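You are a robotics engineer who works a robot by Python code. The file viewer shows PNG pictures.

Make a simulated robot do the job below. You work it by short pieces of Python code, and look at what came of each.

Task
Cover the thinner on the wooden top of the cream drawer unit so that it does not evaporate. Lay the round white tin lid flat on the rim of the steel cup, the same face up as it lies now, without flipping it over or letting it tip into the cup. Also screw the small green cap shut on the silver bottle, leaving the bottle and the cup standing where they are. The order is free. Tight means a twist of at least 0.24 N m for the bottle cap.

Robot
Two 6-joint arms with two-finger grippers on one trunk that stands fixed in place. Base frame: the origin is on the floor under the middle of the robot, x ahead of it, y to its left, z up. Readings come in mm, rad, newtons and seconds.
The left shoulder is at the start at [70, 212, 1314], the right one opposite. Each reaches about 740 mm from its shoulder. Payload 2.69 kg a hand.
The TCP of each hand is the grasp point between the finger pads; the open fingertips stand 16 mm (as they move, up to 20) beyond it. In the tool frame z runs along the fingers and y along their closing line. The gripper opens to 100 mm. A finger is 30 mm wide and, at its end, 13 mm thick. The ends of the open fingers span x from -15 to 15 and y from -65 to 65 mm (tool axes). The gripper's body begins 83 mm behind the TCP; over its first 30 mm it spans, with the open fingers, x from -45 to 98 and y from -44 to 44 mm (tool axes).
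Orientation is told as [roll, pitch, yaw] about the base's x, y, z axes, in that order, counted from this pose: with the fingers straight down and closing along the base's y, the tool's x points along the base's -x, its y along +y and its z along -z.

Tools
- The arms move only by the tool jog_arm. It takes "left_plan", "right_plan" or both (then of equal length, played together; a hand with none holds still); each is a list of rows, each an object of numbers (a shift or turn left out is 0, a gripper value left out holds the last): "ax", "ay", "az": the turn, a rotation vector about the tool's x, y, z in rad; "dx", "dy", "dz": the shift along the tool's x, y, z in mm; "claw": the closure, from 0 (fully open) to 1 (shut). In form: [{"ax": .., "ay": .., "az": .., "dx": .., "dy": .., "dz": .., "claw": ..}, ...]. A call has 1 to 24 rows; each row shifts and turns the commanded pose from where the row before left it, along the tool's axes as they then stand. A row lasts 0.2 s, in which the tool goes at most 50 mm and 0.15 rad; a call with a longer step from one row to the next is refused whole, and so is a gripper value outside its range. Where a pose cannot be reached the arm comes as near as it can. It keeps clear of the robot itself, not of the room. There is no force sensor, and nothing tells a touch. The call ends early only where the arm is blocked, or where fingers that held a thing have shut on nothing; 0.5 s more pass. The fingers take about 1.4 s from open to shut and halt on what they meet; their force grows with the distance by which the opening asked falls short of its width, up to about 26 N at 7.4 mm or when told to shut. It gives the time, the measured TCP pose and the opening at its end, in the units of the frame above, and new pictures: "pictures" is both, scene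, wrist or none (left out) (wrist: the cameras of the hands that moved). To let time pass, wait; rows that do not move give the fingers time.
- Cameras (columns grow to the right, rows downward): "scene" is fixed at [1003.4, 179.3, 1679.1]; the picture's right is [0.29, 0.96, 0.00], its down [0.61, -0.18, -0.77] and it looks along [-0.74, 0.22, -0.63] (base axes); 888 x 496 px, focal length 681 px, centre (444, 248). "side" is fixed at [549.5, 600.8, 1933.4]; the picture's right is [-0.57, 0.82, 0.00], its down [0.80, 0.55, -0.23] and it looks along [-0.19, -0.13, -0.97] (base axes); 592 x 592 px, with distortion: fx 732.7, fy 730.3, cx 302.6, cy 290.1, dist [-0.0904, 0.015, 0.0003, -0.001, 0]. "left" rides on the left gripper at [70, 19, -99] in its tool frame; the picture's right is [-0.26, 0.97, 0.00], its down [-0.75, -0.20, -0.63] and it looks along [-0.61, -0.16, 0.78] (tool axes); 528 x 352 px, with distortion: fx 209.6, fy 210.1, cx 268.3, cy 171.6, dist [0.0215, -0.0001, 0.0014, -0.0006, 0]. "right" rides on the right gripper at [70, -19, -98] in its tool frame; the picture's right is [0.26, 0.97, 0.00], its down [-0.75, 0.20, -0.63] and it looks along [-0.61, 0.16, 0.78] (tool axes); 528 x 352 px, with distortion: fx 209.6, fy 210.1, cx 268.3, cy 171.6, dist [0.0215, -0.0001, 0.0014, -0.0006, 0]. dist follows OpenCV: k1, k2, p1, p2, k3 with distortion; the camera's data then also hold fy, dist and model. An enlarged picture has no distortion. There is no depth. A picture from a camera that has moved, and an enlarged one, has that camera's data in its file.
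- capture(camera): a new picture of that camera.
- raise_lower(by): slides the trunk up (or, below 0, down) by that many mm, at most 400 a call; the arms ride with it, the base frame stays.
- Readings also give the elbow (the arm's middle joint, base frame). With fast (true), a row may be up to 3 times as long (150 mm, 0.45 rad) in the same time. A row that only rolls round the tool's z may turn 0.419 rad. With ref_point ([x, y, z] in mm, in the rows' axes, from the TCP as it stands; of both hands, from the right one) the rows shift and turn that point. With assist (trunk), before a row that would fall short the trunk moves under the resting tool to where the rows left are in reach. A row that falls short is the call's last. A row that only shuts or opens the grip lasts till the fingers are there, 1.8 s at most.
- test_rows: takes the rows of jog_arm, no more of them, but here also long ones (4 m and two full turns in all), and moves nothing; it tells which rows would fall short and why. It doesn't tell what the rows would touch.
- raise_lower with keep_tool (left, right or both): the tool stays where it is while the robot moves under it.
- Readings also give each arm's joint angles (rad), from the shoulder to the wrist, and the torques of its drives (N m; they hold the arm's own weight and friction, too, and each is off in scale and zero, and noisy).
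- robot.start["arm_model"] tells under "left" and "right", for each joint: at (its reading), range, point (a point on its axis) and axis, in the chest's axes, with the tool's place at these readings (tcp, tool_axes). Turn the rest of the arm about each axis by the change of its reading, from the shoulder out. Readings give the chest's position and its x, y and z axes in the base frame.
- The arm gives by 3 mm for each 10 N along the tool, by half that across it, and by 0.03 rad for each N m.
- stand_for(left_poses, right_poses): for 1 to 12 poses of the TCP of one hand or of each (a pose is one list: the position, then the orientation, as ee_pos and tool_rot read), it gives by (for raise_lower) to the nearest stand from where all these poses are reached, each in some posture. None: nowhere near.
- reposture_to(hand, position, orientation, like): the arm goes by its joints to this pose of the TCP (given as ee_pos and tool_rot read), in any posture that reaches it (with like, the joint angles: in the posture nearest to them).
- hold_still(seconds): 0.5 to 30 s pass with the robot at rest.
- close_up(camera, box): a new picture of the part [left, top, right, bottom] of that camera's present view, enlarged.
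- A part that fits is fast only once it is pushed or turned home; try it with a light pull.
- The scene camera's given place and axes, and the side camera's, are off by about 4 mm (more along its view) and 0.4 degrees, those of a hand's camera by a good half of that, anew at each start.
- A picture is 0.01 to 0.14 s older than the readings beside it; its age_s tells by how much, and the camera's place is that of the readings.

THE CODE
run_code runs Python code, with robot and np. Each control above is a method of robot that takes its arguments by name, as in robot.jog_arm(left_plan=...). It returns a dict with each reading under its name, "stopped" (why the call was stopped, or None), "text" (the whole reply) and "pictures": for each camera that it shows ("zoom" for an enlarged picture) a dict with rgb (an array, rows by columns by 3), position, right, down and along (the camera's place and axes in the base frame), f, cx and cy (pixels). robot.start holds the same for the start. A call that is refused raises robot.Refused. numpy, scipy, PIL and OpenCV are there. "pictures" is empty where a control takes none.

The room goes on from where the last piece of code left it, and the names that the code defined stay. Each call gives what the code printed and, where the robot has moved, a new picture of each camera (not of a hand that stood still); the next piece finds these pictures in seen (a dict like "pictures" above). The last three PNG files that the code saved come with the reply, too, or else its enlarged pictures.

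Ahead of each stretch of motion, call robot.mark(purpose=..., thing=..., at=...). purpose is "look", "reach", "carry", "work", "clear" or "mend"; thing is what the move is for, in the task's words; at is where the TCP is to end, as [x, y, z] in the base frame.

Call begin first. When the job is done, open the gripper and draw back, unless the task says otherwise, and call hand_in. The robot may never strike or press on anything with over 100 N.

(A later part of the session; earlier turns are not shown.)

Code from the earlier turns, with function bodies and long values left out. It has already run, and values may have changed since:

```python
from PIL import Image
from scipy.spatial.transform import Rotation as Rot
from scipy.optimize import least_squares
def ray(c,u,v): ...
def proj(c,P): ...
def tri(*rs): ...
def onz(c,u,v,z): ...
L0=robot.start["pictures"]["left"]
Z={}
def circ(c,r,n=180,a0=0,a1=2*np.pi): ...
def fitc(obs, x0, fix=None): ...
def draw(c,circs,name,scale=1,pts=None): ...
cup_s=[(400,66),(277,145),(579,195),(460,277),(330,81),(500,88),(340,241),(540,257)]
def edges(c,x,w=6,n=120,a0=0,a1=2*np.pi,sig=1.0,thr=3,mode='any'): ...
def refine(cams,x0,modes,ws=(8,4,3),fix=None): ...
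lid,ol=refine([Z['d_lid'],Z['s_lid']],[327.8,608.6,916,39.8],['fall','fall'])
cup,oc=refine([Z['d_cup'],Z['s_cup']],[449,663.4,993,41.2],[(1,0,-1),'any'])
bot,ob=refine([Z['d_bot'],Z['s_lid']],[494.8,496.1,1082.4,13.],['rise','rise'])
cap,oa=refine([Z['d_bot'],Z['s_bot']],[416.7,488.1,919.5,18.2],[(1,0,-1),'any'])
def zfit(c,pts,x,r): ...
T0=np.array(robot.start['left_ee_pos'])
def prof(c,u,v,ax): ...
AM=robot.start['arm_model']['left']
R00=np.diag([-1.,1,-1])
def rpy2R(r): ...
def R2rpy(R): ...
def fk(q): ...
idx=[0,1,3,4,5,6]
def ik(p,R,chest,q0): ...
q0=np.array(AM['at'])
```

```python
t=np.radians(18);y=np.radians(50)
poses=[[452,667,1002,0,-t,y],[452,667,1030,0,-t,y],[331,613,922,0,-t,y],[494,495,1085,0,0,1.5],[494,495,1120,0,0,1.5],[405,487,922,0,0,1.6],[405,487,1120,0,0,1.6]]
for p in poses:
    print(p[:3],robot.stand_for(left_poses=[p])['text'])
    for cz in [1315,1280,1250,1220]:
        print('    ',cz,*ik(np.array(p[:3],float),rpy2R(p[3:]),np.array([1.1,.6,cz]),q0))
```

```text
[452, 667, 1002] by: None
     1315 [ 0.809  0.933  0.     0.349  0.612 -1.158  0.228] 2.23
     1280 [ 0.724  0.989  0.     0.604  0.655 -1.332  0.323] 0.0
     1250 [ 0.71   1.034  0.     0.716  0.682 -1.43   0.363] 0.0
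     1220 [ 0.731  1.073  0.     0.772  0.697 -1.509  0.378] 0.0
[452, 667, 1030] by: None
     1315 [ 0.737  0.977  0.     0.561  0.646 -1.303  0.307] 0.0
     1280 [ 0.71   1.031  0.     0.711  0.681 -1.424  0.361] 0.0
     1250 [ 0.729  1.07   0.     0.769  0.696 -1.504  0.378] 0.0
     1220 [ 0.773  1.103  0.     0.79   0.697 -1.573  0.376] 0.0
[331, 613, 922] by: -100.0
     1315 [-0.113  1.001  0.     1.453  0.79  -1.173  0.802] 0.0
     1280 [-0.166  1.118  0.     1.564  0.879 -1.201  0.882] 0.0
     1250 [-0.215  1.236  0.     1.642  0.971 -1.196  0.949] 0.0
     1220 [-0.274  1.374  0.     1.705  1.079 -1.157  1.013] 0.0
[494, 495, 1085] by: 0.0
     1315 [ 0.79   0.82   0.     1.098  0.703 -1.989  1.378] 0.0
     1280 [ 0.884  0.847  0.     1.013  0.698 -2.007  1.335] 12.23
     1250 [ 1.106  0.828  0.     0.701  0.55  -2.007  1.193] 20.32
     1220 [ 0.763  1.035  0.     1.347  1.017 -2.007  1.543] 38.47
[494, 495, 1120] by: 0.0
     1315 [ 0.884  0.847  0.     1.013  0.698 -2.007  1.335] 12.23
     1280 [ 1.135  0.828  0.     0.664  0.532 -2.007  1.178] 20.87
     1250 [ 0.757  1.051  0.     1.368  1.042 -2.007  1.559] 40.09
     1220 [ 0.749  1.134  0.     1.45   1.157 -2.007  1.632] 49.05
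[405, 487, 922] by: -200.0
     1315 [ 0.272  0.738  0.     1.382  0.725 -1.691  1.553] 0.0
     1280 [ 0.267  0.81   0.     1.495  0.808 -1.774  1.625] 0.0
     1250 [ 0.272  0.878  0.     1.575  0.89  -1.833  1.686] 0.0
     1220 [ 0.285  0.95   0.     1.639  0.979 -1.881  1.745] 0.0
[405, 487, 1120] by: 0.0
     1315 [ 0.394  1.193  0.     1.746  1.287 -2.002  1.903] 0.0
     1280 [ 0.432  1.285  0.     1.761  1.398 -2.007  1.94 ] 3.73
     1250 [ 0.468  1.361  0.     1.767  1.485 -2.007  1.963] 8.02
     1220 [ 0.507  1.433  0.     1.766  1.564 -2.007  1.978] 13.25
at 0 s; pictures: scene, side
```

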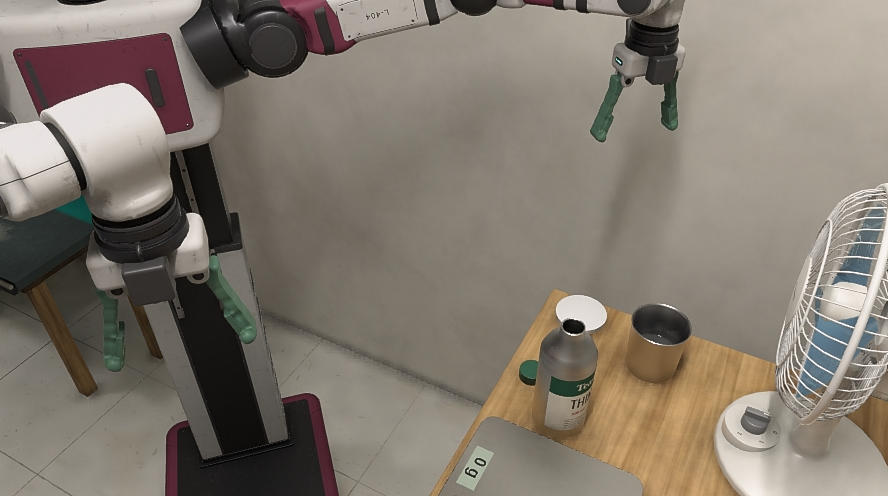

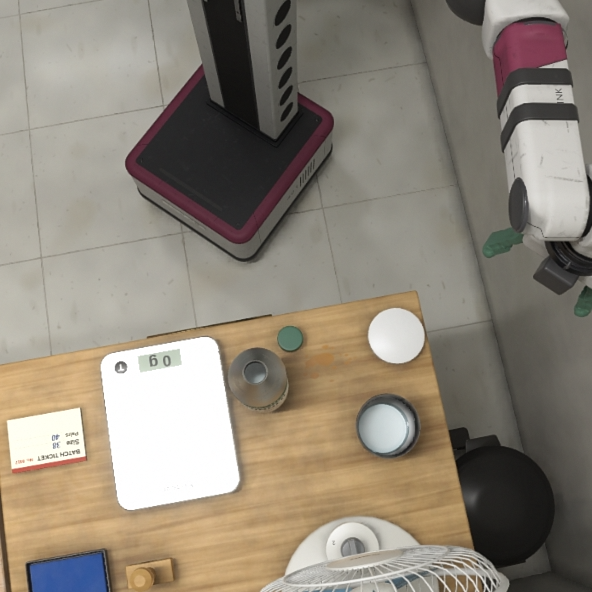

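```python
from scipy.spatial.transform import Slerp
from scipy.interpolate import PchipInterpolator
def mkrows(p,R,poses,claws=None):
    rows=[]
    for i,(p2,R2) in enumerate(poses):
        d=R.T@(np.array(p2)-p);a=Rot.from_matrix(R.T@R2).as_rotvec()
        r=dict(dx=float(d[0]),dy=float(d[1]),dz=float(d[2]),ax=float(a[0]),ay=float(a[1]),az=float(a[2]))
        if claws is not None and claws[i] is not None: r['claw']=float(claws[i])
        rows.append(r);p=np.array(p2,float);R=R2
    return rows
P=np.array(robot.start['left_ee_pos']);Rr=rpy2R(robot.start['left_tool_rot'])
for tilt in [16,18,20,22,25,30]:
    Rg=rpy2R([0,-np.radians(tilt),y])
    r=robot.test_rows(left_plan=mkrows(P,Rr,[([331,613,1000],Rg),([331,613,922],Rg),([340,620,1030],Rg),([452,667,1090],Rg),([452,667,1060],Rg),([452,667,1030],Rg),([452,667,1002],Rg)]))
    print(tilt,r['text'])
```

```text
16 left hand would fall short: row 7 (row 7: the arm is stretched; short by 19.0 mm and 0.0 rad; the last pose is in reach with the trunk moved by -50.0 mm; with assist the robot looks for a place from which the rows are in reach)
18 every row is in reach
20 left hand would fall short: row 1, 2, 3, 4, 5, 6, 7 (row 1: the arm can't take that pose from this posture; short by 159.0 mm and 0.663 rad; another posture of the arm reaches the last pose; with assist the robot looks for a place from which the rows are in reach)
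22 left hand would fall short: row 1 (row 1: the arm can't take that pose from this posture; short by 171.0 mm and 0.733 rad; another posture of the arm reaches the last pose; with assist the robot looks for a place from which the rows are in reach)
25 left hand would fall short: row 1 (row 1: the arm can't take that pose from this posture; short by 181.0 mm and 0.785 rad; another posture of the arm reaches the last pose; with assist the robot looks for a place from which the rows are in reach)
30 left hand would fall short: row 1, 2, 3, 4, 5, 6, 7 (row 1: the arm can't take that pose from this posture; short by 190.0 mm and 0.855 rad; another posture of the arm reaches the last pose; with assist the robot looks for a place from which the rows are in reach)
at 0 s; pictures: scene, side
```

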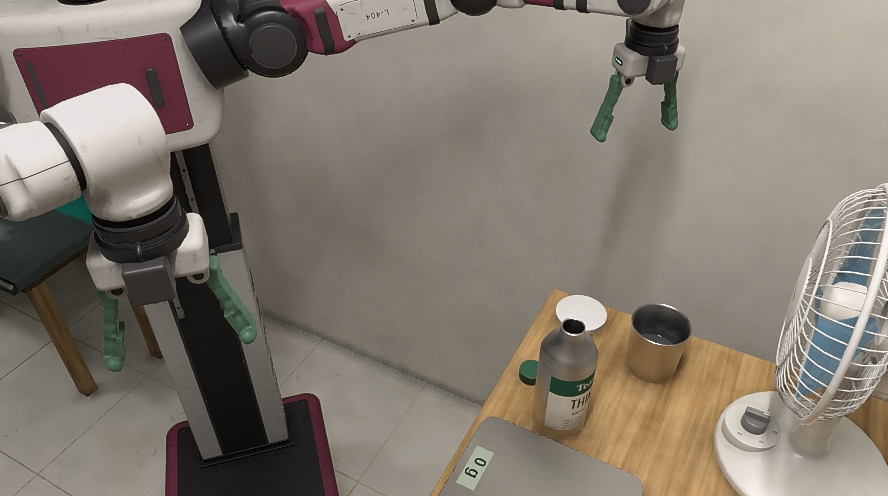

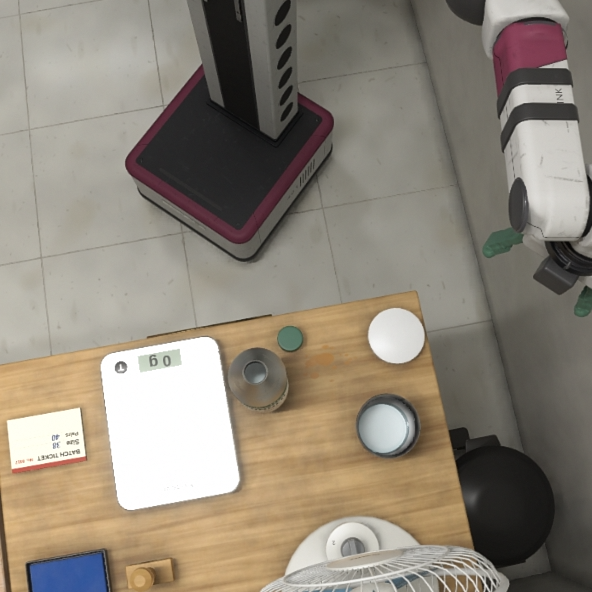

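```python
def sm(s): return s*s*(3-2*s)
def sim(poses,cz,q,every=1):
    for i,(p,R) in enumerate(poses):
        q,e=ik(np.array(p,float),R,np.array([1.1,.6,cz]),q)
        if i%every==0 or i==len(poses)-1: print(np.round(p),np.round(R2rpy(R),2),q,e)
    return q
for cz in [1315,1265]:
    print(cz)
    Ps=P+[0,0,cz-1315];Pe=np.array([318,598,985.])
    n=10
    poses=[(Ps+(Pe-Ps)*s,rpy2R([0,-t*s*s,y*s])) for s in np.arange(1,n+1)/n]
    Rg=rpy2R([0,-t,y])
    poses+=[([325,605,950],Rg),([331,613,922],Rg),([340,615,980],Rg),([365,625,1025],Rg),([410,645,1035],Rg),([452,667,1020],Rg),([452,667,1002],Rg)]
    sim(poses,cz,q0)
```

```text
1315
[ 250.  688. 1168.] [-0.   -0.    0.09] [-0.144  1.777  0.     1.057  1.821 -1.55  -0.457] 0.0
[ 258.  678. 1148.] [ 0.   -0.01  0.17] [-0.255  1.797  0.     1.15   1.888 -1.432 -0.315] 0.0
[ 265.  668. 1127.] [ 0.   -0.03  0.26] [-0.333  1.804  0.     1.237  1.914 -1.323 -0.173] 0.0
[ 273.  658. 1107.] [-0.   -0.05  0.35] [-0.387  1.796  0.     1.323  1.902 -1.223 -0.022] 0.0
[ 280.  648. 1087.] [ 0.   -0.08  0.44] [-0.42   1.772  0.     1.411  1.848 -1.134  0.144] 0.0
[ 288.  638. 1066.] [-0.   -0.11  0.52] [-0.434  1.726  0.     1.499  1.746 -1.064  0.329] 0.0
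[ 295.  628. 1046.] [-0.   -0.15  0.61] [-0.428  1.654  0.     1.583  1.592 -1.027  0.529] 0.0
[ 303.  618. 1026.] [ 0.  -0.2  0.7] [-0.402  1.551  0.     1.656  1.397 -1.034  0.729] 0.0
[ 310.  608. 1005.] [-0.   -0.25  0.79] [-0.361  1.42   0.     1.712  1.181 -1.082  0.905] 0.0
[318. 598. 985.] [ 0.   -0.31  0.87] [-0.311  1.269  0.     1.746  0.959 -1.156  1.042] 0.0
[325 605 950] [ 0.   -0.31  0.87] [-0.198  1.103  0.     1.602  0.853 -1.193  0.91 ] 0.0
[331 613 922] [ 0.   -0.31  0.87] [-0.113  1.001  0.     1.453  0.79  -1.173  0.802] 0.0
[340 615 980] [ 0.   -0.31  0.87] [-0.149  1.179  0.     1.586  0.933 -1.231  0.901] 0.0
[ 365  625 1025] [ 0.   -0.31  0.87] [-0.034  1.254  0.     1.541  1.017 -1.321  0.869] 0.0
[ 410  645 1035] [ 0.   -0.31  0.87] [ 0.29   1.116  0.     1.223  0.877 -1.437  0.647] 0.0
[ 452  667 1020] [ 0.   -0.31  0.87] [ 0.773  0.96   0.     0.469  0.629 -1.249  0.271] 0.0
[ 452  667 1002] [ 0.   -0.31  0.87] [ 0.809  0.933  0.     0.349  0.612 -1.158  0.228] 2.23
1265
[ 250.  688. 1123.] [-0.   -0.    0.09] [-0.136  1.784  0.     1.051  1.824 -1.561 -0.46 ] 0.0
[ 258.  678. 1108.] [ 0.   -0.01  0.17] [-0.263  1.825  0.     1.137  1.918 -1.44  -0.326] 0.0
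[ 265.  668. 1092.] [ 0.   -0.03  0.26] [-0.377  1.866  0.     1.217  1.995 -1.313 -0.201] 0.0
[ 273.  658. 1077.] [-0.   -0.05  0.35] [-0.489  1.913  0.     1.294  2.064 -1.173 -0.082] 0.0
[ 280.  648. 1062.] [ 0.   -0.08  0.44] [-0.61   1.974  0.     1.368  2.136 -1.014  0.029] 0.0
[ 288.  638. 1046.] [-0.   -0.11  0.52] [-0.792  2.092  0.     1.419  2.295 -0.808  0.087] 0.19
[ 295.  628. 1031.] [-0.   -0.15  0.61] [-0.799  2.079  0.     1.526  2.169 -0.699  0.31 ] 1.09
[ 303.  618. 1016.] [ 0.  -0.2  0.7] [-0.777  2.018  0.     1.652  1.897 -0.63   0.637] 1.0
[ 310.  608. 1000.] [-0.   -0.25  0.79] [-0.901  2.077  0.     1.747  1.691 -0.452  0.979] 0.0
[318. 598. 985.] [ 0.   -0.31  0.87] [-1.06   2.145  0.     1.803  1.269 -0.296  1.527] 0.0
[325 605 950] [ 0.   -0.31  0.87] [-1.152  2.164  0.     1.782  1.1   -0.201  1.698] 27.6
[331 613 922] [ 0.   -0.31  0.87] [-1.152  2.134  0.     1.785  1.067 -0.196  1.701] 56.56
[340 615 980] [ 0.   -0.31  0.87] [-1.152  2.277  0.     1.712  1.474 -0.17   1.429] 12.13
[ 365  625 1025] [ 0.   -0.31  0.87] [-1.152  2.503  0.     1.437  2.675 -0.327  0.432] 5.5
[ 410  645 1035] [ 0.   -0.31  0.87] [-1.152  2.562  0.     1.374  2.66  -0.325  0.494] 32.16
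[ 452  667 1020] [ 0.   -0.31  0.87] [-1.152  2.486  0.     1.521  1.77  -0.131  1.314] 67.91
[ 452  667 1002] [ 0.   -0.31  0.87] [-1.152  2.461  0.     1.547  1.677 -0.12   1.387] 76.32
at 0 s; pictures: none, as the robot has not moved
```

```python
def bez(pts,s):
    pts=[np.array(p,float) for p in pts]
    while len(pts)>1: pts=[a*(1-s)+b*s for a,b in zip(pts[:-1],pts[1:])]
    return pts[0]
n=14
ss=sm(np.arange(1,n+1)/n)
poses=[(bez([P,[335,640,1130],[329,612,1025]],s),rpy2R([0,-t*s*s,y*s])) for s in ss]
q=sim(poses,1315,q0)
q=sim([([329,612,965],Rg),([331,613,922],Rg),([340,615,980],Rg),([365,625,1020],Rg),([410,645,1030],Rg),([452,667,1020],Rg),([452,667,1002],Rg)],1255,q)
rows=mkrows(P,Rr,poses)
print(robot.test_rows(left_plan=rows)['text'])
```

```text
[ 246.  697. 1187.] [ 0.   -0.    0.01] [ 0.017  1.736  0.     0.964  1.698 -1.678 -0.583] 0.0
[ 253.  692. 1182.] [-0.   -0.    0.05] [ 0.014  1.729  0.     1.001  1.698 -1.666 -0.512] 0.0
[ 263.  685. 1174.] [-0.  -0.   0.1] [ 0.011  1.715  0.     1.053  1.693 -1.647 -0.408] 0.0
[ 276.  677. 1163.] [ 0.   -0.01  0.17] [ 0.003  1.698  0.     1.115  1.687 -1.618 -0.279] 0.0
[ 288.  667. 1150.] [ 0.   -0.03  0.25] [-0.017  1.68   0.     1.185  1.682 -1.571 -0.134] 0.0
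[ 300.  657. 1135.] [-0.   -0.05  0.34] [-0.052  1.666  0.     1.262  1.676 -1.504  0.02 ] 0.0
[ 310.  648. 1118.] [ 0.   -0.08  0.44] [-0.104  1.655  0.     1.345  1.663 -1.416  0.182] 0.0
[ 319.  639. 1100.] [ 0.   -0.12  0.53] [-0.164  1.644  0.     1.432  1.629 -1.318  0.349] 0.0
[ 324.  631. 1082.] [-0.   -0.16  0.62] [-0.223  1.625  0.     1.518  1.564 -1.224  0.52 ] 0.0
[ 328.  624. 1065.] [ 0.  -0.2  0.7] [-0.268  1.591  0.     1.595  1.464 -1.155  0.687] 0.0
[ 329.  619. 1049.] [-0.   -0.24  0.77] [-0.296  1.542  0.     1.656  1.342 -1.121  0.836] 0.0
[ 329.  615. 1036.] [ 0.   -0.28  0.82] [-0.308  1.487  0.     1.698  1.228 -1.115  0.949] 0.0
[ 329.  613. 1028.] [ 0.   -0.31  0.86] [-0.311  1.445  0.     1.722  1.146 -1.121  1.018] 0.0
[ 329.  612. 1025.] [ 0.   -0.31  0.87] [-0.311  1.428  0.     1.73   1.116 -1.125  1.041] 0.0
[329 612 965] [ 0.   -0.31  0.87] [-0.311  1.428  0.     1.73   1.116 -1.125  1.041] 0.0
[331 613 922] [ 0.   -0.31  0.87] [-0.206  1.215  0.     1.63   0.955 -1.199  0.938] 0.0
[340 615 980] [ 0.   -0.31  0.87] [-0.255  1.444  0.     1.705  1.149 -1.169  1.018] 0.0
[ 365  625 1020] [ 0.   -0.31  0.87] [-0.084  1.46   0.     1.616  1.205 -1.303  0.937] 0.0
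[ 410  645 1030] [ 0.   -0.31  0.87] [ 0.311  1.233  0.     1.303  0.98  -1.532  0.692] 0.0
[ 452  667 1020] [ 0.   -0.31  0.87] [ 0.716  1.051  0.     0.745  0.69  -1.466  0.372] 0.0
[ 452  667 1002] [ 0.   -0.31  0.87] [ 0.71   1.026  0.     0.702  0.679 -1.415  0.359] 0.0
every row is in reach
at 0 s; pictures: scene, side
```

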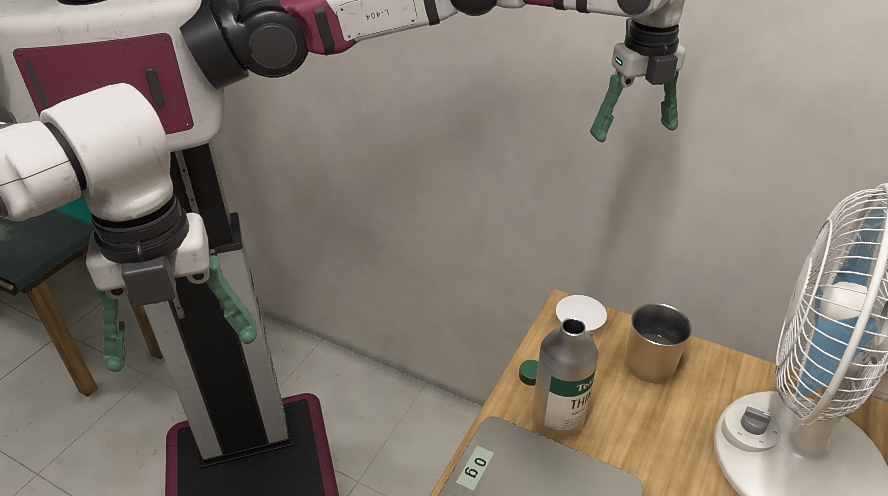

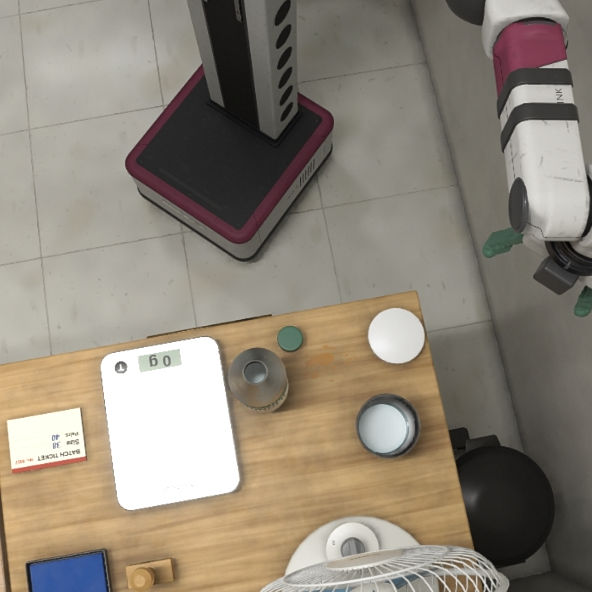

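```python
def zoom_on(cam,full,x,m=1.25,name=None,minw=0):
    uv=proj(full,circ(x[:3],x[3]));c=(uv.max(0)+uv.min(0))/2;h=np.maximum((uv.max(0)-uv.min(0))/2*m,minw/2)
    H,W=full['rgb'].shape[:2]
    h=np.maximum(h,[W/12,H/12])
    box=[int(max(0,c[0]-h[0])),int(max(0,c[1]-h[1])),int(min(W,c[0]+h[0])),int(min(H,c[1]+h[1]))]
    z=robot.close_up(camera=cam,box=box)["pictures"]["zoom"]
    if name: Z[name]=z;Image.fromarray(z['rgb']).save(name+'.png')
    return z
for nm,x in [('lid',lid),('cup',cup),('bot',bot)]: zoom_on('left',L0,x,name='l0_'+nm)
ST={0:robot.start}
def show(r):
    print(r['stopped'],'t',r['t'],r['left_ee_pos'],r['left_tool_rot'],'gap',r['left_finger_gap'],'\n q',r['left_joint angles'],'\n tau',r['left_joint torques'],'chest',r['chest position'])
robot.mark(purpose="reach",thing="round white tin lid",at=[331,613,922])
r=robot.jog_arm(left_plan=rows);show(r);ST[1]=r
P,Rr=poses[-1]
L1=robot.capture(camera='left')['pictures']['left']
for nm,x in [('lid',lid),('cup',cup),('cap',cap)]: zoom_on('left',L1,x,name='l1_'+nm)
```

```text
None t 3.2 [330.6, 610.8, 1025.2] [-0.007, -0.314, 0.87] gap 100.3 
 q [-0.312, 1.435, 0.0, 1.735, 1.122, -1.122, 1.044] 
 tau [4.14, 12.51, 1.6, -0.97, -1.32, 0.27, -0.06] chest [0.9, 0.4, 1315.1]
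at 3 s; pictures: scene, left, side, l1_lid.png, l1_cup.png, l1_cap.png
```

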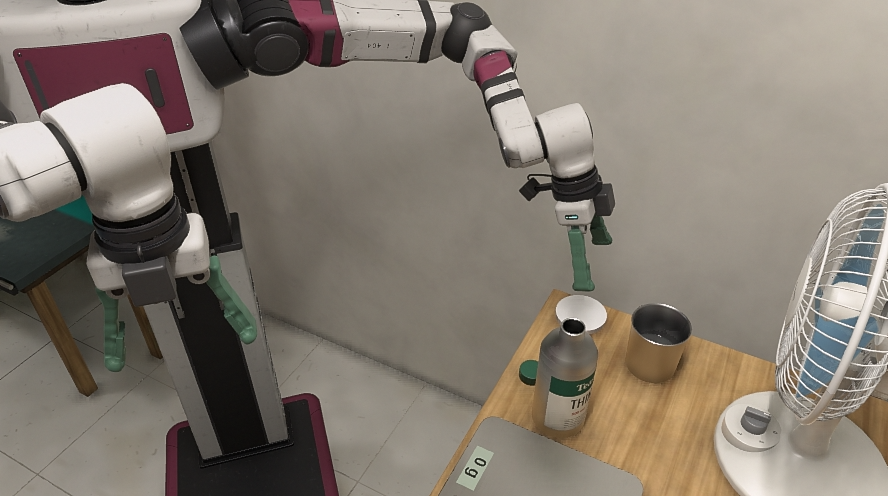

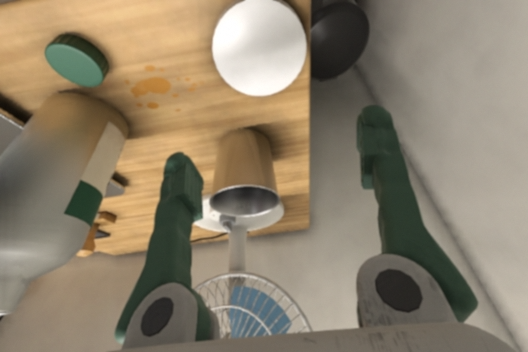

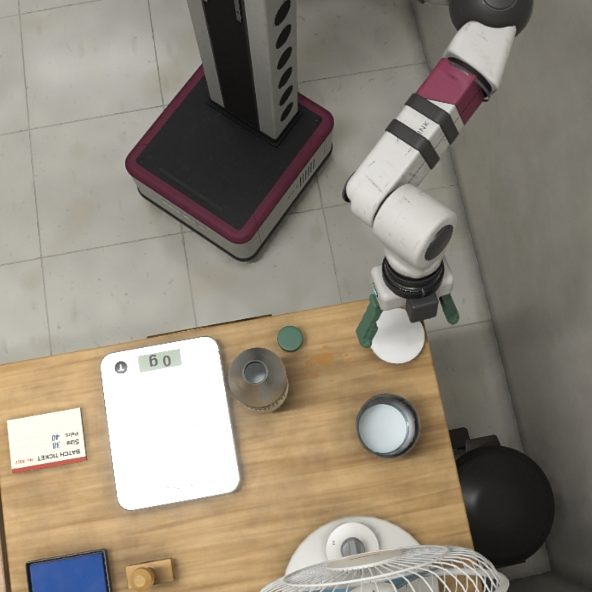

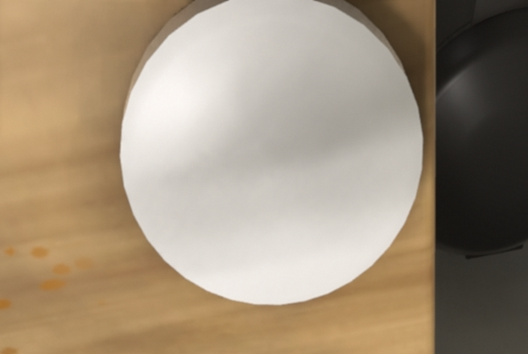

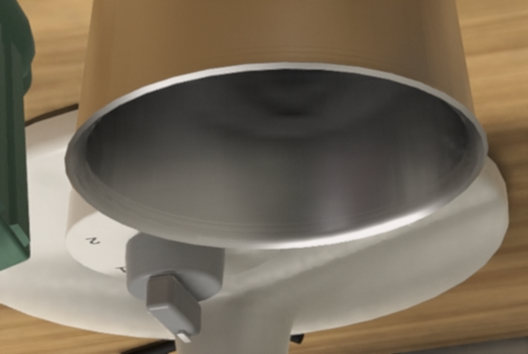

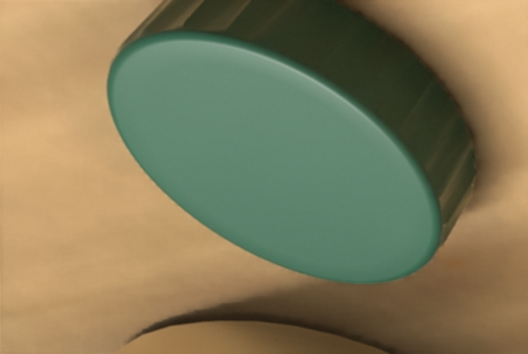

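```python
Z['s1_hand']=robot.close_up(camera='scene',box=[500,160,660,300])["pictures"]["zoom"];Image.fromarray(Z['s1_hand']['rgb']).save('s1_hand.png')
Z['d1_hand']=robot.close_up(camera='side',box=[350,250,465,365])["pictures"]["zoom"];Image.fromarray(Z['d1_hand']['rgb']).save('d1_hand.png')
Z['l1_stain']=robot.close_up(camera='left',box=[115,50,215,120])["pictures"]["zoom"];Image.fromarray(Z['l1_stain']['rgb']).save('l1_stain.png')
r=robot.raise_lower(by=-60);show(r);ST[2]=r
P=P+[0,0,-60]
L2=robot.capture(camera='left')['pictures']['left']
for nm,x in [('cap',cap),('lid',lid),('cup',cup)]: zoom_on('left',L2,x-[0,0,4,0],name='l2_'+nm,m=1.4)
Z['s2_hand']=robot.close_up(camera='scene',box=[510,240,650,345])["pictures"]["zoom"];Image.fromarray(Z['s2_hand']['rgb']).save('s2_hand.png')
```

```text
None t 4.6 [328.9, 610.8, 964.8] [-0.002, -0.313, 0.87] gap 100.3 
 q [-0.316, 1.442, 0.0, 1.737, 1.127, -1.119, 1.045] 
 tau [4.68, 11.48, 2.14, -1.53, -1.52, 0.11, -0.06] chest [-0.7, 0.5, 1253.9]
at 5 s; pictures: scene, right, left, side, l2_lid.png, l2_cup.png, s2_hand.png
```

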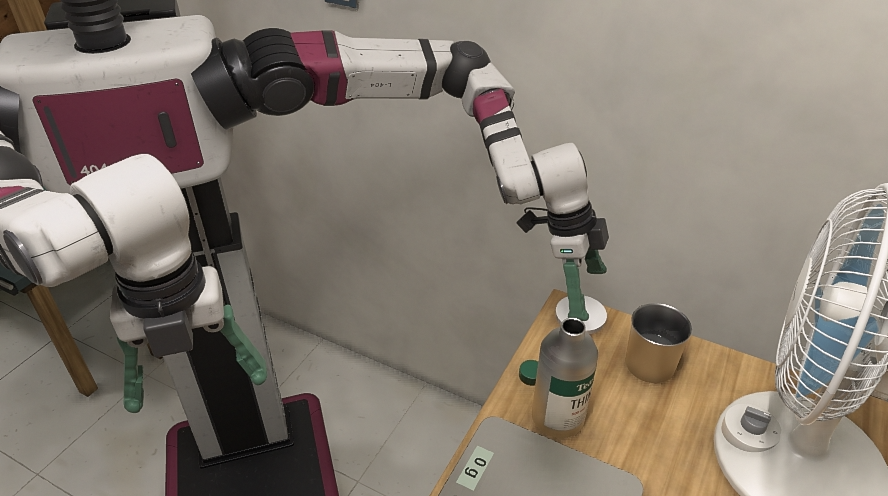

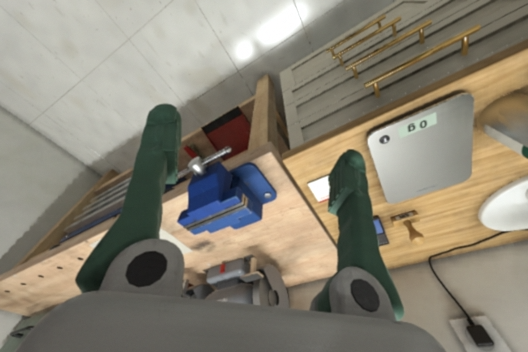

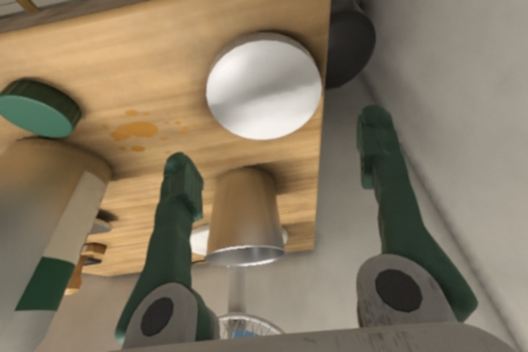

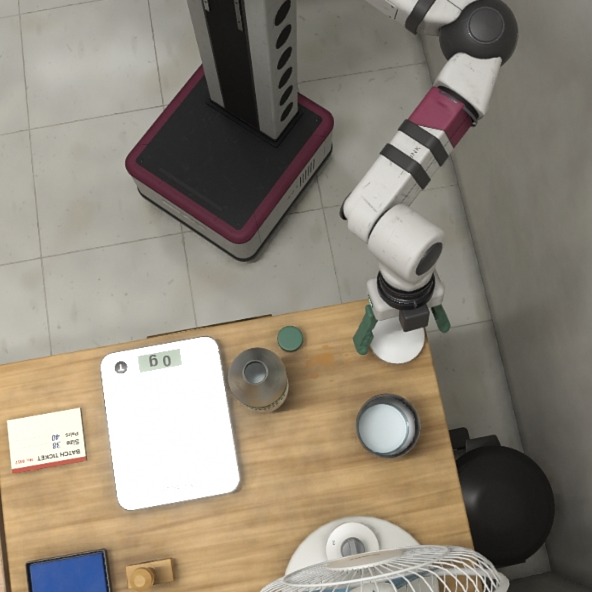

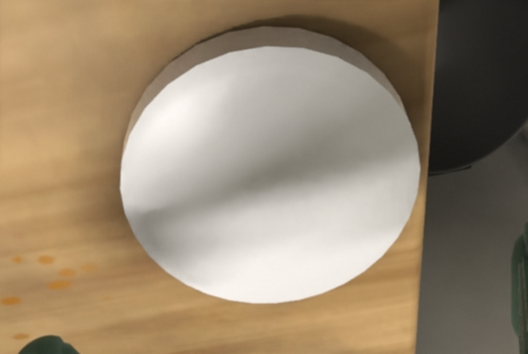

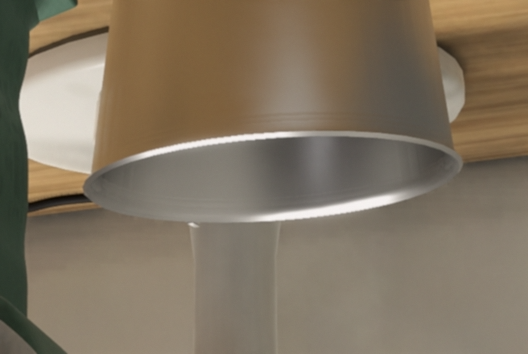

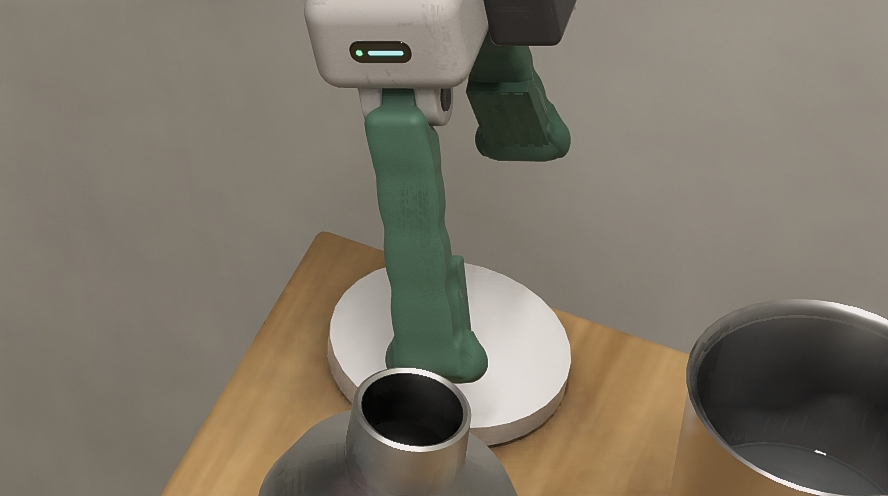

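```python
def seed_edges(c,pts,x0,mode,ws=(4,3),thr=3):
    x,s=fitc([(c,pts)],x0,{3:x0[3]})
    for w in ws:
        e=edges(c,x,w,mode=mode,thr=thr);x,s=fitc([(c,e)],x,{3:x0[3]})
    # drop outliers by pixel distance
    uv=proj(c,circ(x[:3],x[3],2000));d=np.min(np.linalg.norm(e[:,None]-uv[None],axis=2),1)
    e=e[d<max(1.0,2*np.median(d))]
    print(x,s,len(e),np.median(d));return x,e
E={}
x,E['l1_lid']=seed_edges(Z['l1_lid'],[(121,155),(423,148),(272,304),(170,20),(370,30),(165,258),(380,258)],lid,(0,0,-1))
x,E['l2_lid']=seed_edges(Z['l2_lid'],[(121,183),(420,170),(268,46),(268,302)],lid,(0,0,-1))
x,E['l1_cap']=seed_edges(Z['l1_cap'],[(107,88),(185,30),(442,220),(365,284),(300,65),(220,233)],cap,(1,-1,0))
draw(Z['l1_cap'],[x],'a.png',pts=E['l1_cap'])
def mosaic(names,out,cols=2):
    ims=[Z[n]['rgb'] for n in names];h=max(i.shape[0] for i in ims);w=max(i.shape[1] for i in ims)
    rows_=(len(ims)+cols-1)//cols;M=np.zeros((h*rows_,w*cols,3),np.uint8)
    for k,i in enumerate(ims): M[k//cols*h:k//cols*h+i.shape[0],k%cols*w:k%cols*w+i.shape[1]]=i
    Image.fromarray(M).save(out);print(w,h)
mosaic(['l0_lid','l0_cup','l0_bot','l2_cap'],'b.png')
for nm,box in [('l2_pinR',[110,280,200,340]),('l2_pinL',[355,260,445,320]),('l2_stain',[95,100,195,166])]:
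    Z[nm]=robot.close_up(camera='left',box=box)["pictures"]["zoom"]
mosaic(['l2_pinR','l2_pinL','l2_stain','l1_stain'],'c.png')
```

```text
[326.044 609.392 913.637  39.683] 0.09 106 0.2543397364503358
[327.033 609.071 913.618  39.683] 0.1 118 0.2648781206145087
[415.927 487.981 917.008  17.994] 0.07 118 0.46040158975157813
528 354
528 354
at 5 s; pictures: a.png, b.png, c.png
```

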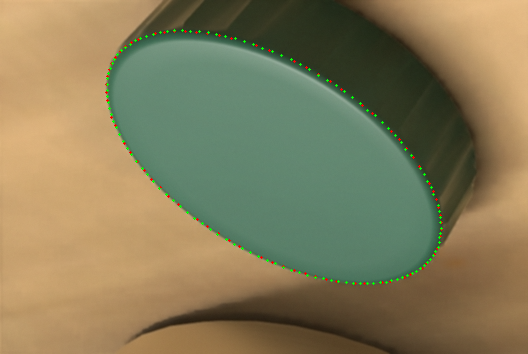

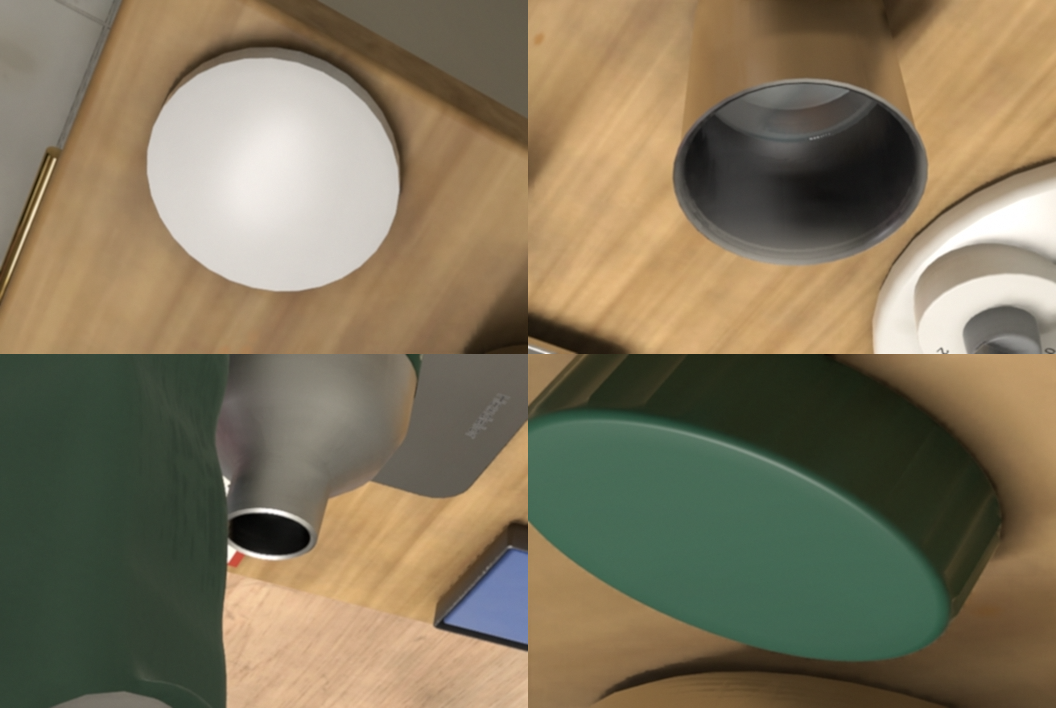

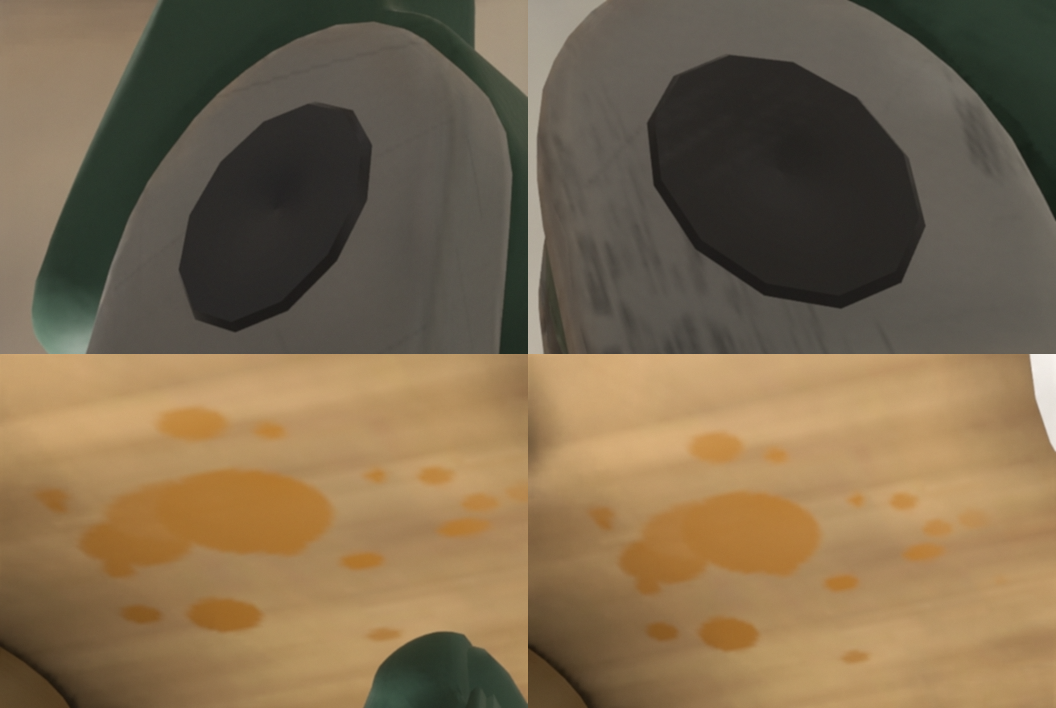

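```python
x,E['l0_lid']=seed_edges(Z['l0_lid'],[(147,165),(399,188),(262,58),(282,291)],lid,(0,0,-1))
cupx=np.array([447,664,990,41.2])
x,E['l0_cup']=seed_edges(Z['l0_cup'],[(145,178),(400,168),(275,79),(272,266)],cupx,(1,0,-1),ws=(3,2),thr=2)
draw(Z['l0_cup'],[],'t0.png',pts=E['l0_cup'])
x,E['l1_cup']=seed_edges(Z['l1_cup'],[(65,160),(488,148),(280,62),(275,249)],cupx,(0,0,-1),ws=(3,2),thr=2)
draw(Z['l1_cup'],[],'t1.png',pts=E['l1_cup'])
x,E['l2_cup']=seed_edges(Z['l2_cup'],[(83,186),(464,163),(300,131),(240,222)],cupx,(0,0,-1),ws=(3,2),thr=2)
draw(Z['l2_cup'],[],'t2.png',pts=E['l2_cup'])
x,E['l0_bot']=seed_edges(Z['l0_bot'],[(230,177),(311,180),(268,160),(272,200)],bot,'rise',ws=(3,2))
draw(Z['l0_bot'],[],'t3.png',pts=E['l0_bot'])
x,E['l2_cap']=seed_edges(Z['l2_cap'],[(75,53),(423,255),(345,307),(250,108),(100,233)],cap,(1,-1,0))
x,E['s_cup']=seed_edges(Z['s_cup'],cup_s,cupx,(1,0,-1),ws=(3,2),thr=1)
draw(Z['s_cup'],[],'b.png',pts=E['s_cup'])
ims=[np.array(Image.open(f't{i}.png')) for i in range(4)]
Image.fromarray(np.vstack([np.hstack(ims[:2]),np.hstack(ims[2:])])).save('a.png')
E['d_lid'],E['s_lid']=ol[0][1],ol[1][1];E['d_cup']=oc[0][1]
OBS=[('lid','side',Z['d_lid'],E['d_lid']),('lid','scene',Z['s_lid'],E['s_lid']),('cup','side',Z['d_cup'],E['d_cup']),('cup','scene',Z['s_cup'],E['s_cup']),
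('bot','side',Z['d_bot'],ob[0][1]),('bot','scene',Z['s_lid'],ob[1][1]),('cap','side',Z['d_bot'],oa[0][1]),('cap','scene',Z['s_bot'],oa[1][1])]
for k in ['l0_lid','l0_cup','l0_bot','l1_lid','l1_cup','l1_cap','l2_lid','l2_cup','l2_cap']: OBS.append((k[3:],int(k[1]),Z[k],E[k]))
def pose(k): return np.array(ST[k]['left_ee_pos'],float),rpy2R(ST[k]['left_tool_rot'])
def adj(c,dp,dr):
    c=dict(c);Q=Rot.from_rotvec(dr).as_matrix();c['position']=np.array(c['position'])+dp
    for a in ['right','down','along']: c[a]=Q@np.array(c[a])
    return c
def corr(c,who,X):
    if who in('scene','side'): return adj(c,X[who][:3],X[who][3:])
    p,R=pose(who);h=X['hand'];c=adj(c,R@h[:3],R@h[3:])
    n=X.get(('n',who),np.zeros(6))
    return adj(c,n[:3]+np.cross(n[3:],c['position']-p),n[3:])
def circres(c,x,pts,R=None):
    # Sampson distance (px) of pts to projected circle
    B=np.eye(3) if R is None else R
    M=np.array([c['right'],c['down'],c['along']]);K=np.array([[c['f'],0,c['cx']-.5],[0,c['f'],c['cy']-.5],[0,0,1]])
    H=K@M@np.stack([B[:,0]*x[3],B[:,1]*x[3],np.array(x[:3])-c['position']],1)
    Hi=np.linalg.inv(H);C=Hi.T@np.diag([1,1,-1.])@Hi
    u=np.c_[pts,np.ones(len(pts))];g=u@C
    return (g*u).sum(1)/(2*np.linalg.norm(g[:,:2],axis=1))
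def BA(X0,SIG,extra=None):
    keys=list(X0);sz=[len(X0[k]) for k in keys]
    def un(v): return dict(zip(keys,np.split(v,np.cumsum(sz)[:-1])))
    def res(v):
        X=un(v);out=[X[k]/SIG[k] for k in SIG]
        for ob_,who,c,pts in OBS:
            r=circres(corr(c,who,X),X[ob_],pts); r=np.sign(r)*np.sqrt(2*(np.sqrt(1+r*r)-1))
            out.append(r/0.7*np.sqrt(12/len(pts)))
        if extra: out+=extra(X)
        return np.concatenate(out)
    s=least_squares(res,np.concatenate([np.array(X0[k],float) for k in keys]),x_scale='jac')
    sd=un(np.sqrt(np.diag(np.linalg.pinv(s.jac.T@s.jac))));X=un(s.x)
    print('cost',s.cost)
    for k in keys: print(k,X[k],'+-',sd[k][:4])
    return X
X0={'lid':lid,'cup':cupx,'bot':bot,'cap':cap,'scene':np.zeros(6),'side':np.zeros(6),'hand':np.zeros(6)}
SIG={'scene':np.r_[[3.5]*3,[.005]*3],'side':np.r_[[3.5]*3,[.005]*3],'hand':np.r_[[1.6]*3,[.003]*3]}
NS=np.r_[[.4]*3,[.0015]*3]
for k in range(3): X0[('n',k)]=np.zeros(6);SIG[('n',k)]=NS
np.set_printoptions(precision=4,suppress=True,linewidth=170)
X=BA(X0,SIG)
for a,b in [((193,70),(188,93)),((225,261),(201,280)),((362,207),(313,229)),((435,122),(375,147))]:
    print('stain',tri(ray(corr(Z['l2_stain'],2,X),*a),ray(corr(Z['l1_stain'],1,X),*b)))
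print('lid bottom',fitc([(corr(Z['l2_lid'],2,X),[(268,26),(200,42),(340,41)])],X['lid'],{0:X['lid'][0],1:X['lid'][1],3:X['lid'][3]}))
```

```text
[327.903 610.345 915.896  39.683] 0.08 119 0.2610095299346985
[448.819 664.471 990.149  41.2  ] 0.1 120 0.24979977385018165
[444.029 662.26  990.727  41.2  ] 0.2 75 0.5114309267925368
[441.804 660.067 990.877  41.2  ] 0.41 73 0.490501109799396
[ 507.329  488.11  1073.477   13.004] 0.2 109 0.22617933410665952
[415.587 487.998 918.547  17.994] 0.1 67 0.5090935380318841
[450.127 660.967 995.257  41.2  ] 0.13 98 0.27651096251222723
cost 70.55137945948259
lid [328.1235 608.7013 911.524   39.936 ] +- [0.8128 0.7402 1.6619 0.0965]
cup [449.0231 663.1229 987.3047  41.4614] +- [0.7174 0.7318 1.5482 0.1007]
bot [ 495.0249  494.3202 1078.4585   13.0264] +- [0.8175 0.8585 1.452  0.047 ]
cap [417.1644 487.0243 916.1621  17.933 ] +- [0.8665 0.8331 1.6469 0.0474]
scene [-0.3192 -2.4865 -2.7634 -0.0023  0.0003 -0.0057] +- [1.8258 1.9181 1.8306 0.0014]
side [ 0.6056 -1.4116  1.414   0.0002  0.0003 -0.0007] +- [1.4441 1.7604 1.9216 0.0017]
hand [-0.1066 -2.2526  0.8561 -0.004   0.0035  0.0003] +- [0.9334 0.892  1.3585 0.0013]
('n', 0) [-0.2185 -0.0285 -0.0967 -0.0008 -0.0013  0.0001] +- [0.3832 0.3807 0.3486 0.0013]
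('n', 1) [ 0.743   0.0047  0.124  -0.001   0.0006 -0.0005] +- [0.2855 0.2856 0.2662 0.001 ]
('n', 2) [-0.528   0.0749 -0.0093  0.0005  0.0022  0.001 ] +- [0.2865 0.2874 0.3031 0.001 ]
stain (array([396.9158, 534.0004, 901.4461]), [0.0, 0.0])
stain (array([439.7945, 544.7933, 900.7686]), [0.0, 0.0])
stain (array([414.5601, 560.7361, 900.9294]), [0.0, 0.0])
stain (array([389.3848, 565.175 , 901.6041]), [0.0, 0.0])
lid bottom (array([328.1235, 608.7013, 902.0855,  39.936 ]), 0.12)
at 5 s; pictures: t3.png, b.png, a.png
```

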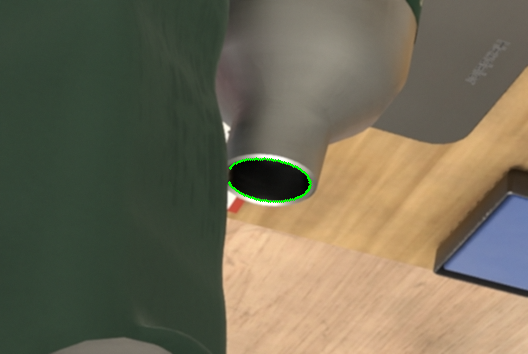

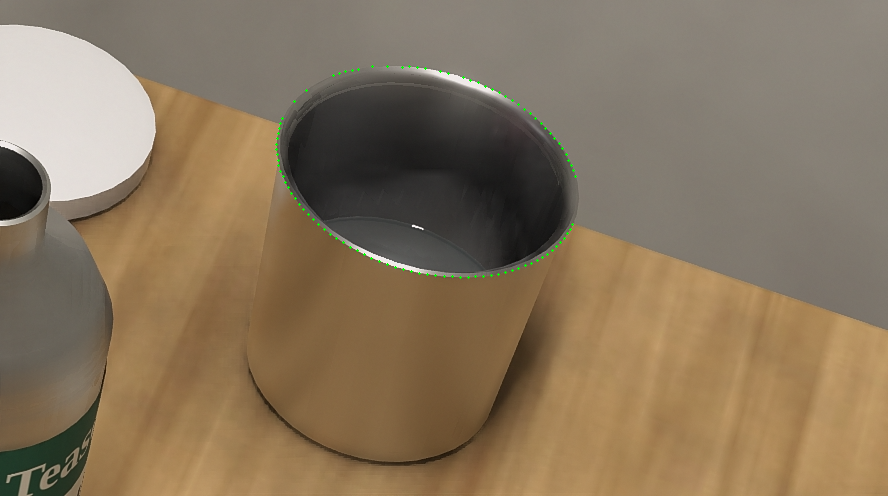

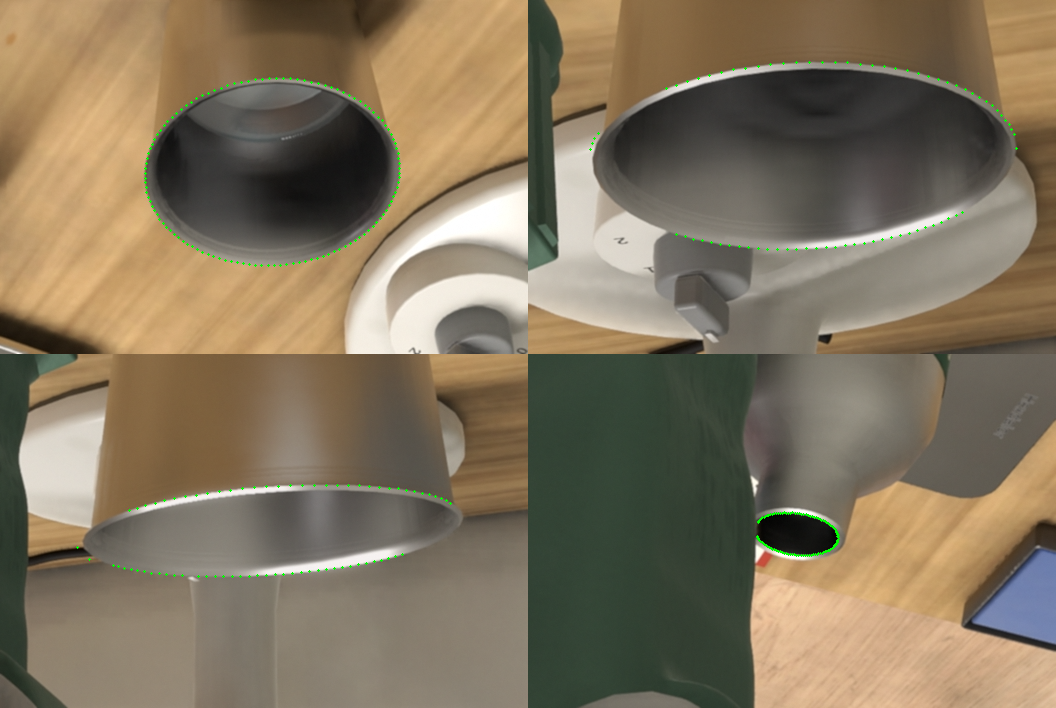

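```python
_cr=circres
def circres(c,x,pts,R=None):
    r=_cr(c,x,pts,R)
    if len(x)>4: r=r-x[4]*c['f']/((np.array(x[:3])-c['position'])@c['along'])
    return r
X0=dict(X);X0['cup']=np.r_[X['cup'][:3],40.7,0.7];X0['cap']=np.r_[X['cap'][:3],17.5,0.4]
NS=np.r_[[.5]*3,[.002]*3]
for k in range(3): SIG[('n',k)]=NS
X=BA(X0,SIG)
# fingertip capsule
def capsule_res(c,k,sgn,pts,v):
    p,R=pose(k);A=p+R@[-v[0],sgn*v[1]+v[4],v[2]];B=p+R@[v[0],sgn*v[1]+v[4],v[2]];A=A+R[:,0]*v[5];B=B+R[:,0]*v[5]
    Q=A+(B-A)*np.linspace(0,1,60)[:,None];out=[]
    for uv in pts:
        o,d=ray(c,*uv);out.append(np.linalg.norm(np.cross(Q-o,d),axis=1).min()-v[3])
    return out
FT=[('s_tip','scene',0,-1,[(195,439),(225,410),(215,430),(165,428),(130,393),(102,358)]),('s_tip','scene',0,1,[(728,349),(772,310),(758,336),(700,338),(670,313),(642,270)]),
('d_lf','side',0,-1,[(52,195),(60,225),(82,239),(100,232)]),('d_lf','side',0,1,[(501,490),(512,515),(540,525),(565,515)]),
('l_f1',0,0,-1,[(230,36),(200,50),(187,80),(255,47)]),('l_f2',0,0,1,[(245,30),(215,42),(280,40),(300,65)]),
('s2_hand','scene',2,1,[(520,161),(570,140),(560,157),(476,135),(485,155)]),('s2_hand','scene',2,-1,[(465,382),(487,360),(386,355)])]
s=least_squares(lambda v:np.concatenate([capsule_res(corr(Z[n],w,X),k,sg,pts,v) for n,w,k,sg,pts in FT]),[8.5,58,9.5,6.5,0,0])
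print(s.x,np.round(s.fun,1))
for nm,a,b in [('box low R',(500,227),(300,332)),('box low L',(582,217),(428,417))]:
    p,e=tri(ray(corr(Z['s_lf'],'scene',X),*a),ray(corr(Z['d_lf'],'side',X),*b));print(nm,p-T0,e)
```

```text
cost 63.12393439245473
lid [328.4887 608.5888 911.923   39.9157] +- [0.9172 0.8154 1.7205 0.1026]
cup [449.2219 663.0523 987.8863  41.0559   0.3472] +- [0.8257 0.8055 1.6025 0.1624]
bot [ 495.3104  494.2901 1079.0151   13.0148] +- [0.8993 0.9164 1.4899 0.0479]
cap [417.573  487.0797 916.4712  17.8421   0.0949] +- [0.9529 0.9008 1.7006 0.0976]
scene [-0.5101 -2.2463 -1.8943 -0.0017 -0.0009 -0.0046] +- [1.9269 1.974  1.8716 0.0014]
side [ 0.2622 -2.2764  1.3255  0.0011 -0.0003  0.0003] +- [1.5105 1.8082 1.9793 0.0017]
hand [ 0.2468 -2.3642  1.0012 -0.0029  0.0005 -0.0004] +- [1.0073 0.959  1.3743 0.0015]
('n', 0) [-0.3867  0.0268 -0.228   0.     -0.0007 -0.    ] +- [0.4708 0.4684 0.4219 0.0016]
('n', 1) [ 0.7357 -0.079   0.2203 -0.0004  0.0003 -0.0001] +- [0.3512 0.3523 0.3271 0.0013]
('n', 2) [-0.3438  0.1448  0.0196  0.0007  0.0013  0.0011] +- [0.3536 0.3538 0.3682 0.0013]
[ 8.3119 57.6774  6.7815  7.808  -1.4295 -0.1944] [ 0.5 -0.1  0.7 -0.8 -0.7  0.2  0.6  0.2  0.4  0.2  0.4 -0.2  0.6 -0.2 -0.1 -1.3  0.1  0.  -0.3 -0.4  0.3 -0.2  0.4 -0.1  0.1  0.3 -0.   0.8  0.3 -0.1  0.  -0.3 -0.2
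 -1.1  0.  -0.3]
box low R [ 43.7904 -16.0556  83.8359] [0.8, 0.8]
box low L [44.3698 13.2301 83.4323] [1.0, 1.0]
at 5 s; pictures: none, as the robot has not moved
```

```python
def go(poses,claws=None,**kw):
    global P,Rr,r
    r=robot.jog_arm(left_plan=mkrows(P,Rr,poses,claws),**kw);show(r)
    P,Rr=np.array(poses[-1][0],float),poses[-1][1];ST[len(ST)]=r;print('state',len(ST)-1,'cmd',P,R2rpy(Rr));return r
def line(dp,n,R2=None):
    S_=Slerp([0,1],Rot.from_matrix([Rr,Rr if R2 is None else R2]))
    return [(P+np.array(dp,float)*s,S_(min(s,1)).as_matrix()) for s in sm(np.arange(1,n+1)/n)]
robot.mark(purpose="reach",thing="round white tin lid",at=[328.7,611,922.5])
go(line([-0.2,0,-42.3],6))
L3=robot.capture(camera='left')['pictures']['left']
Z['l3_lid']=robot.close_up(camera='left',box=[150,70,410,240])["pictures"]["zoom"];Image.fromarray(Z['l3_lid']['rgb']).save('a.png')
Z['s3']=robot.close_up(camera='scene',box=[520,265,640,345])["pictures"]["zoom"];Image.fromarray(Z['s3']['rgb']).save('b.png')
Z['l3_f']=robot.close_up(camera='left',box=[145,130,235,190])["pictures"]["zoom"];Image.fromarray(Z['l3_f']['rgb']).save('c.png')
```

```text
None t 6.1 [328.6, 611.2, 922.9] [-0.002, -0.314, 0.868] gap 100.3 
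 q [-0.229, 1.239, 0.0, 1.656, 0.972, -1.189, 0.955] 
 tau [4.53, 11.48, 1.74, -0.07, -1.5, 0.13, 0.07] chest [-0.4, 0.6, 1254.0]
state 3 cmd [328.8 612.  922.7] [-0.     -0.3142  0.8727]
at 6 s; pictures: scene, left, side, a.png, b.png, c.png
```

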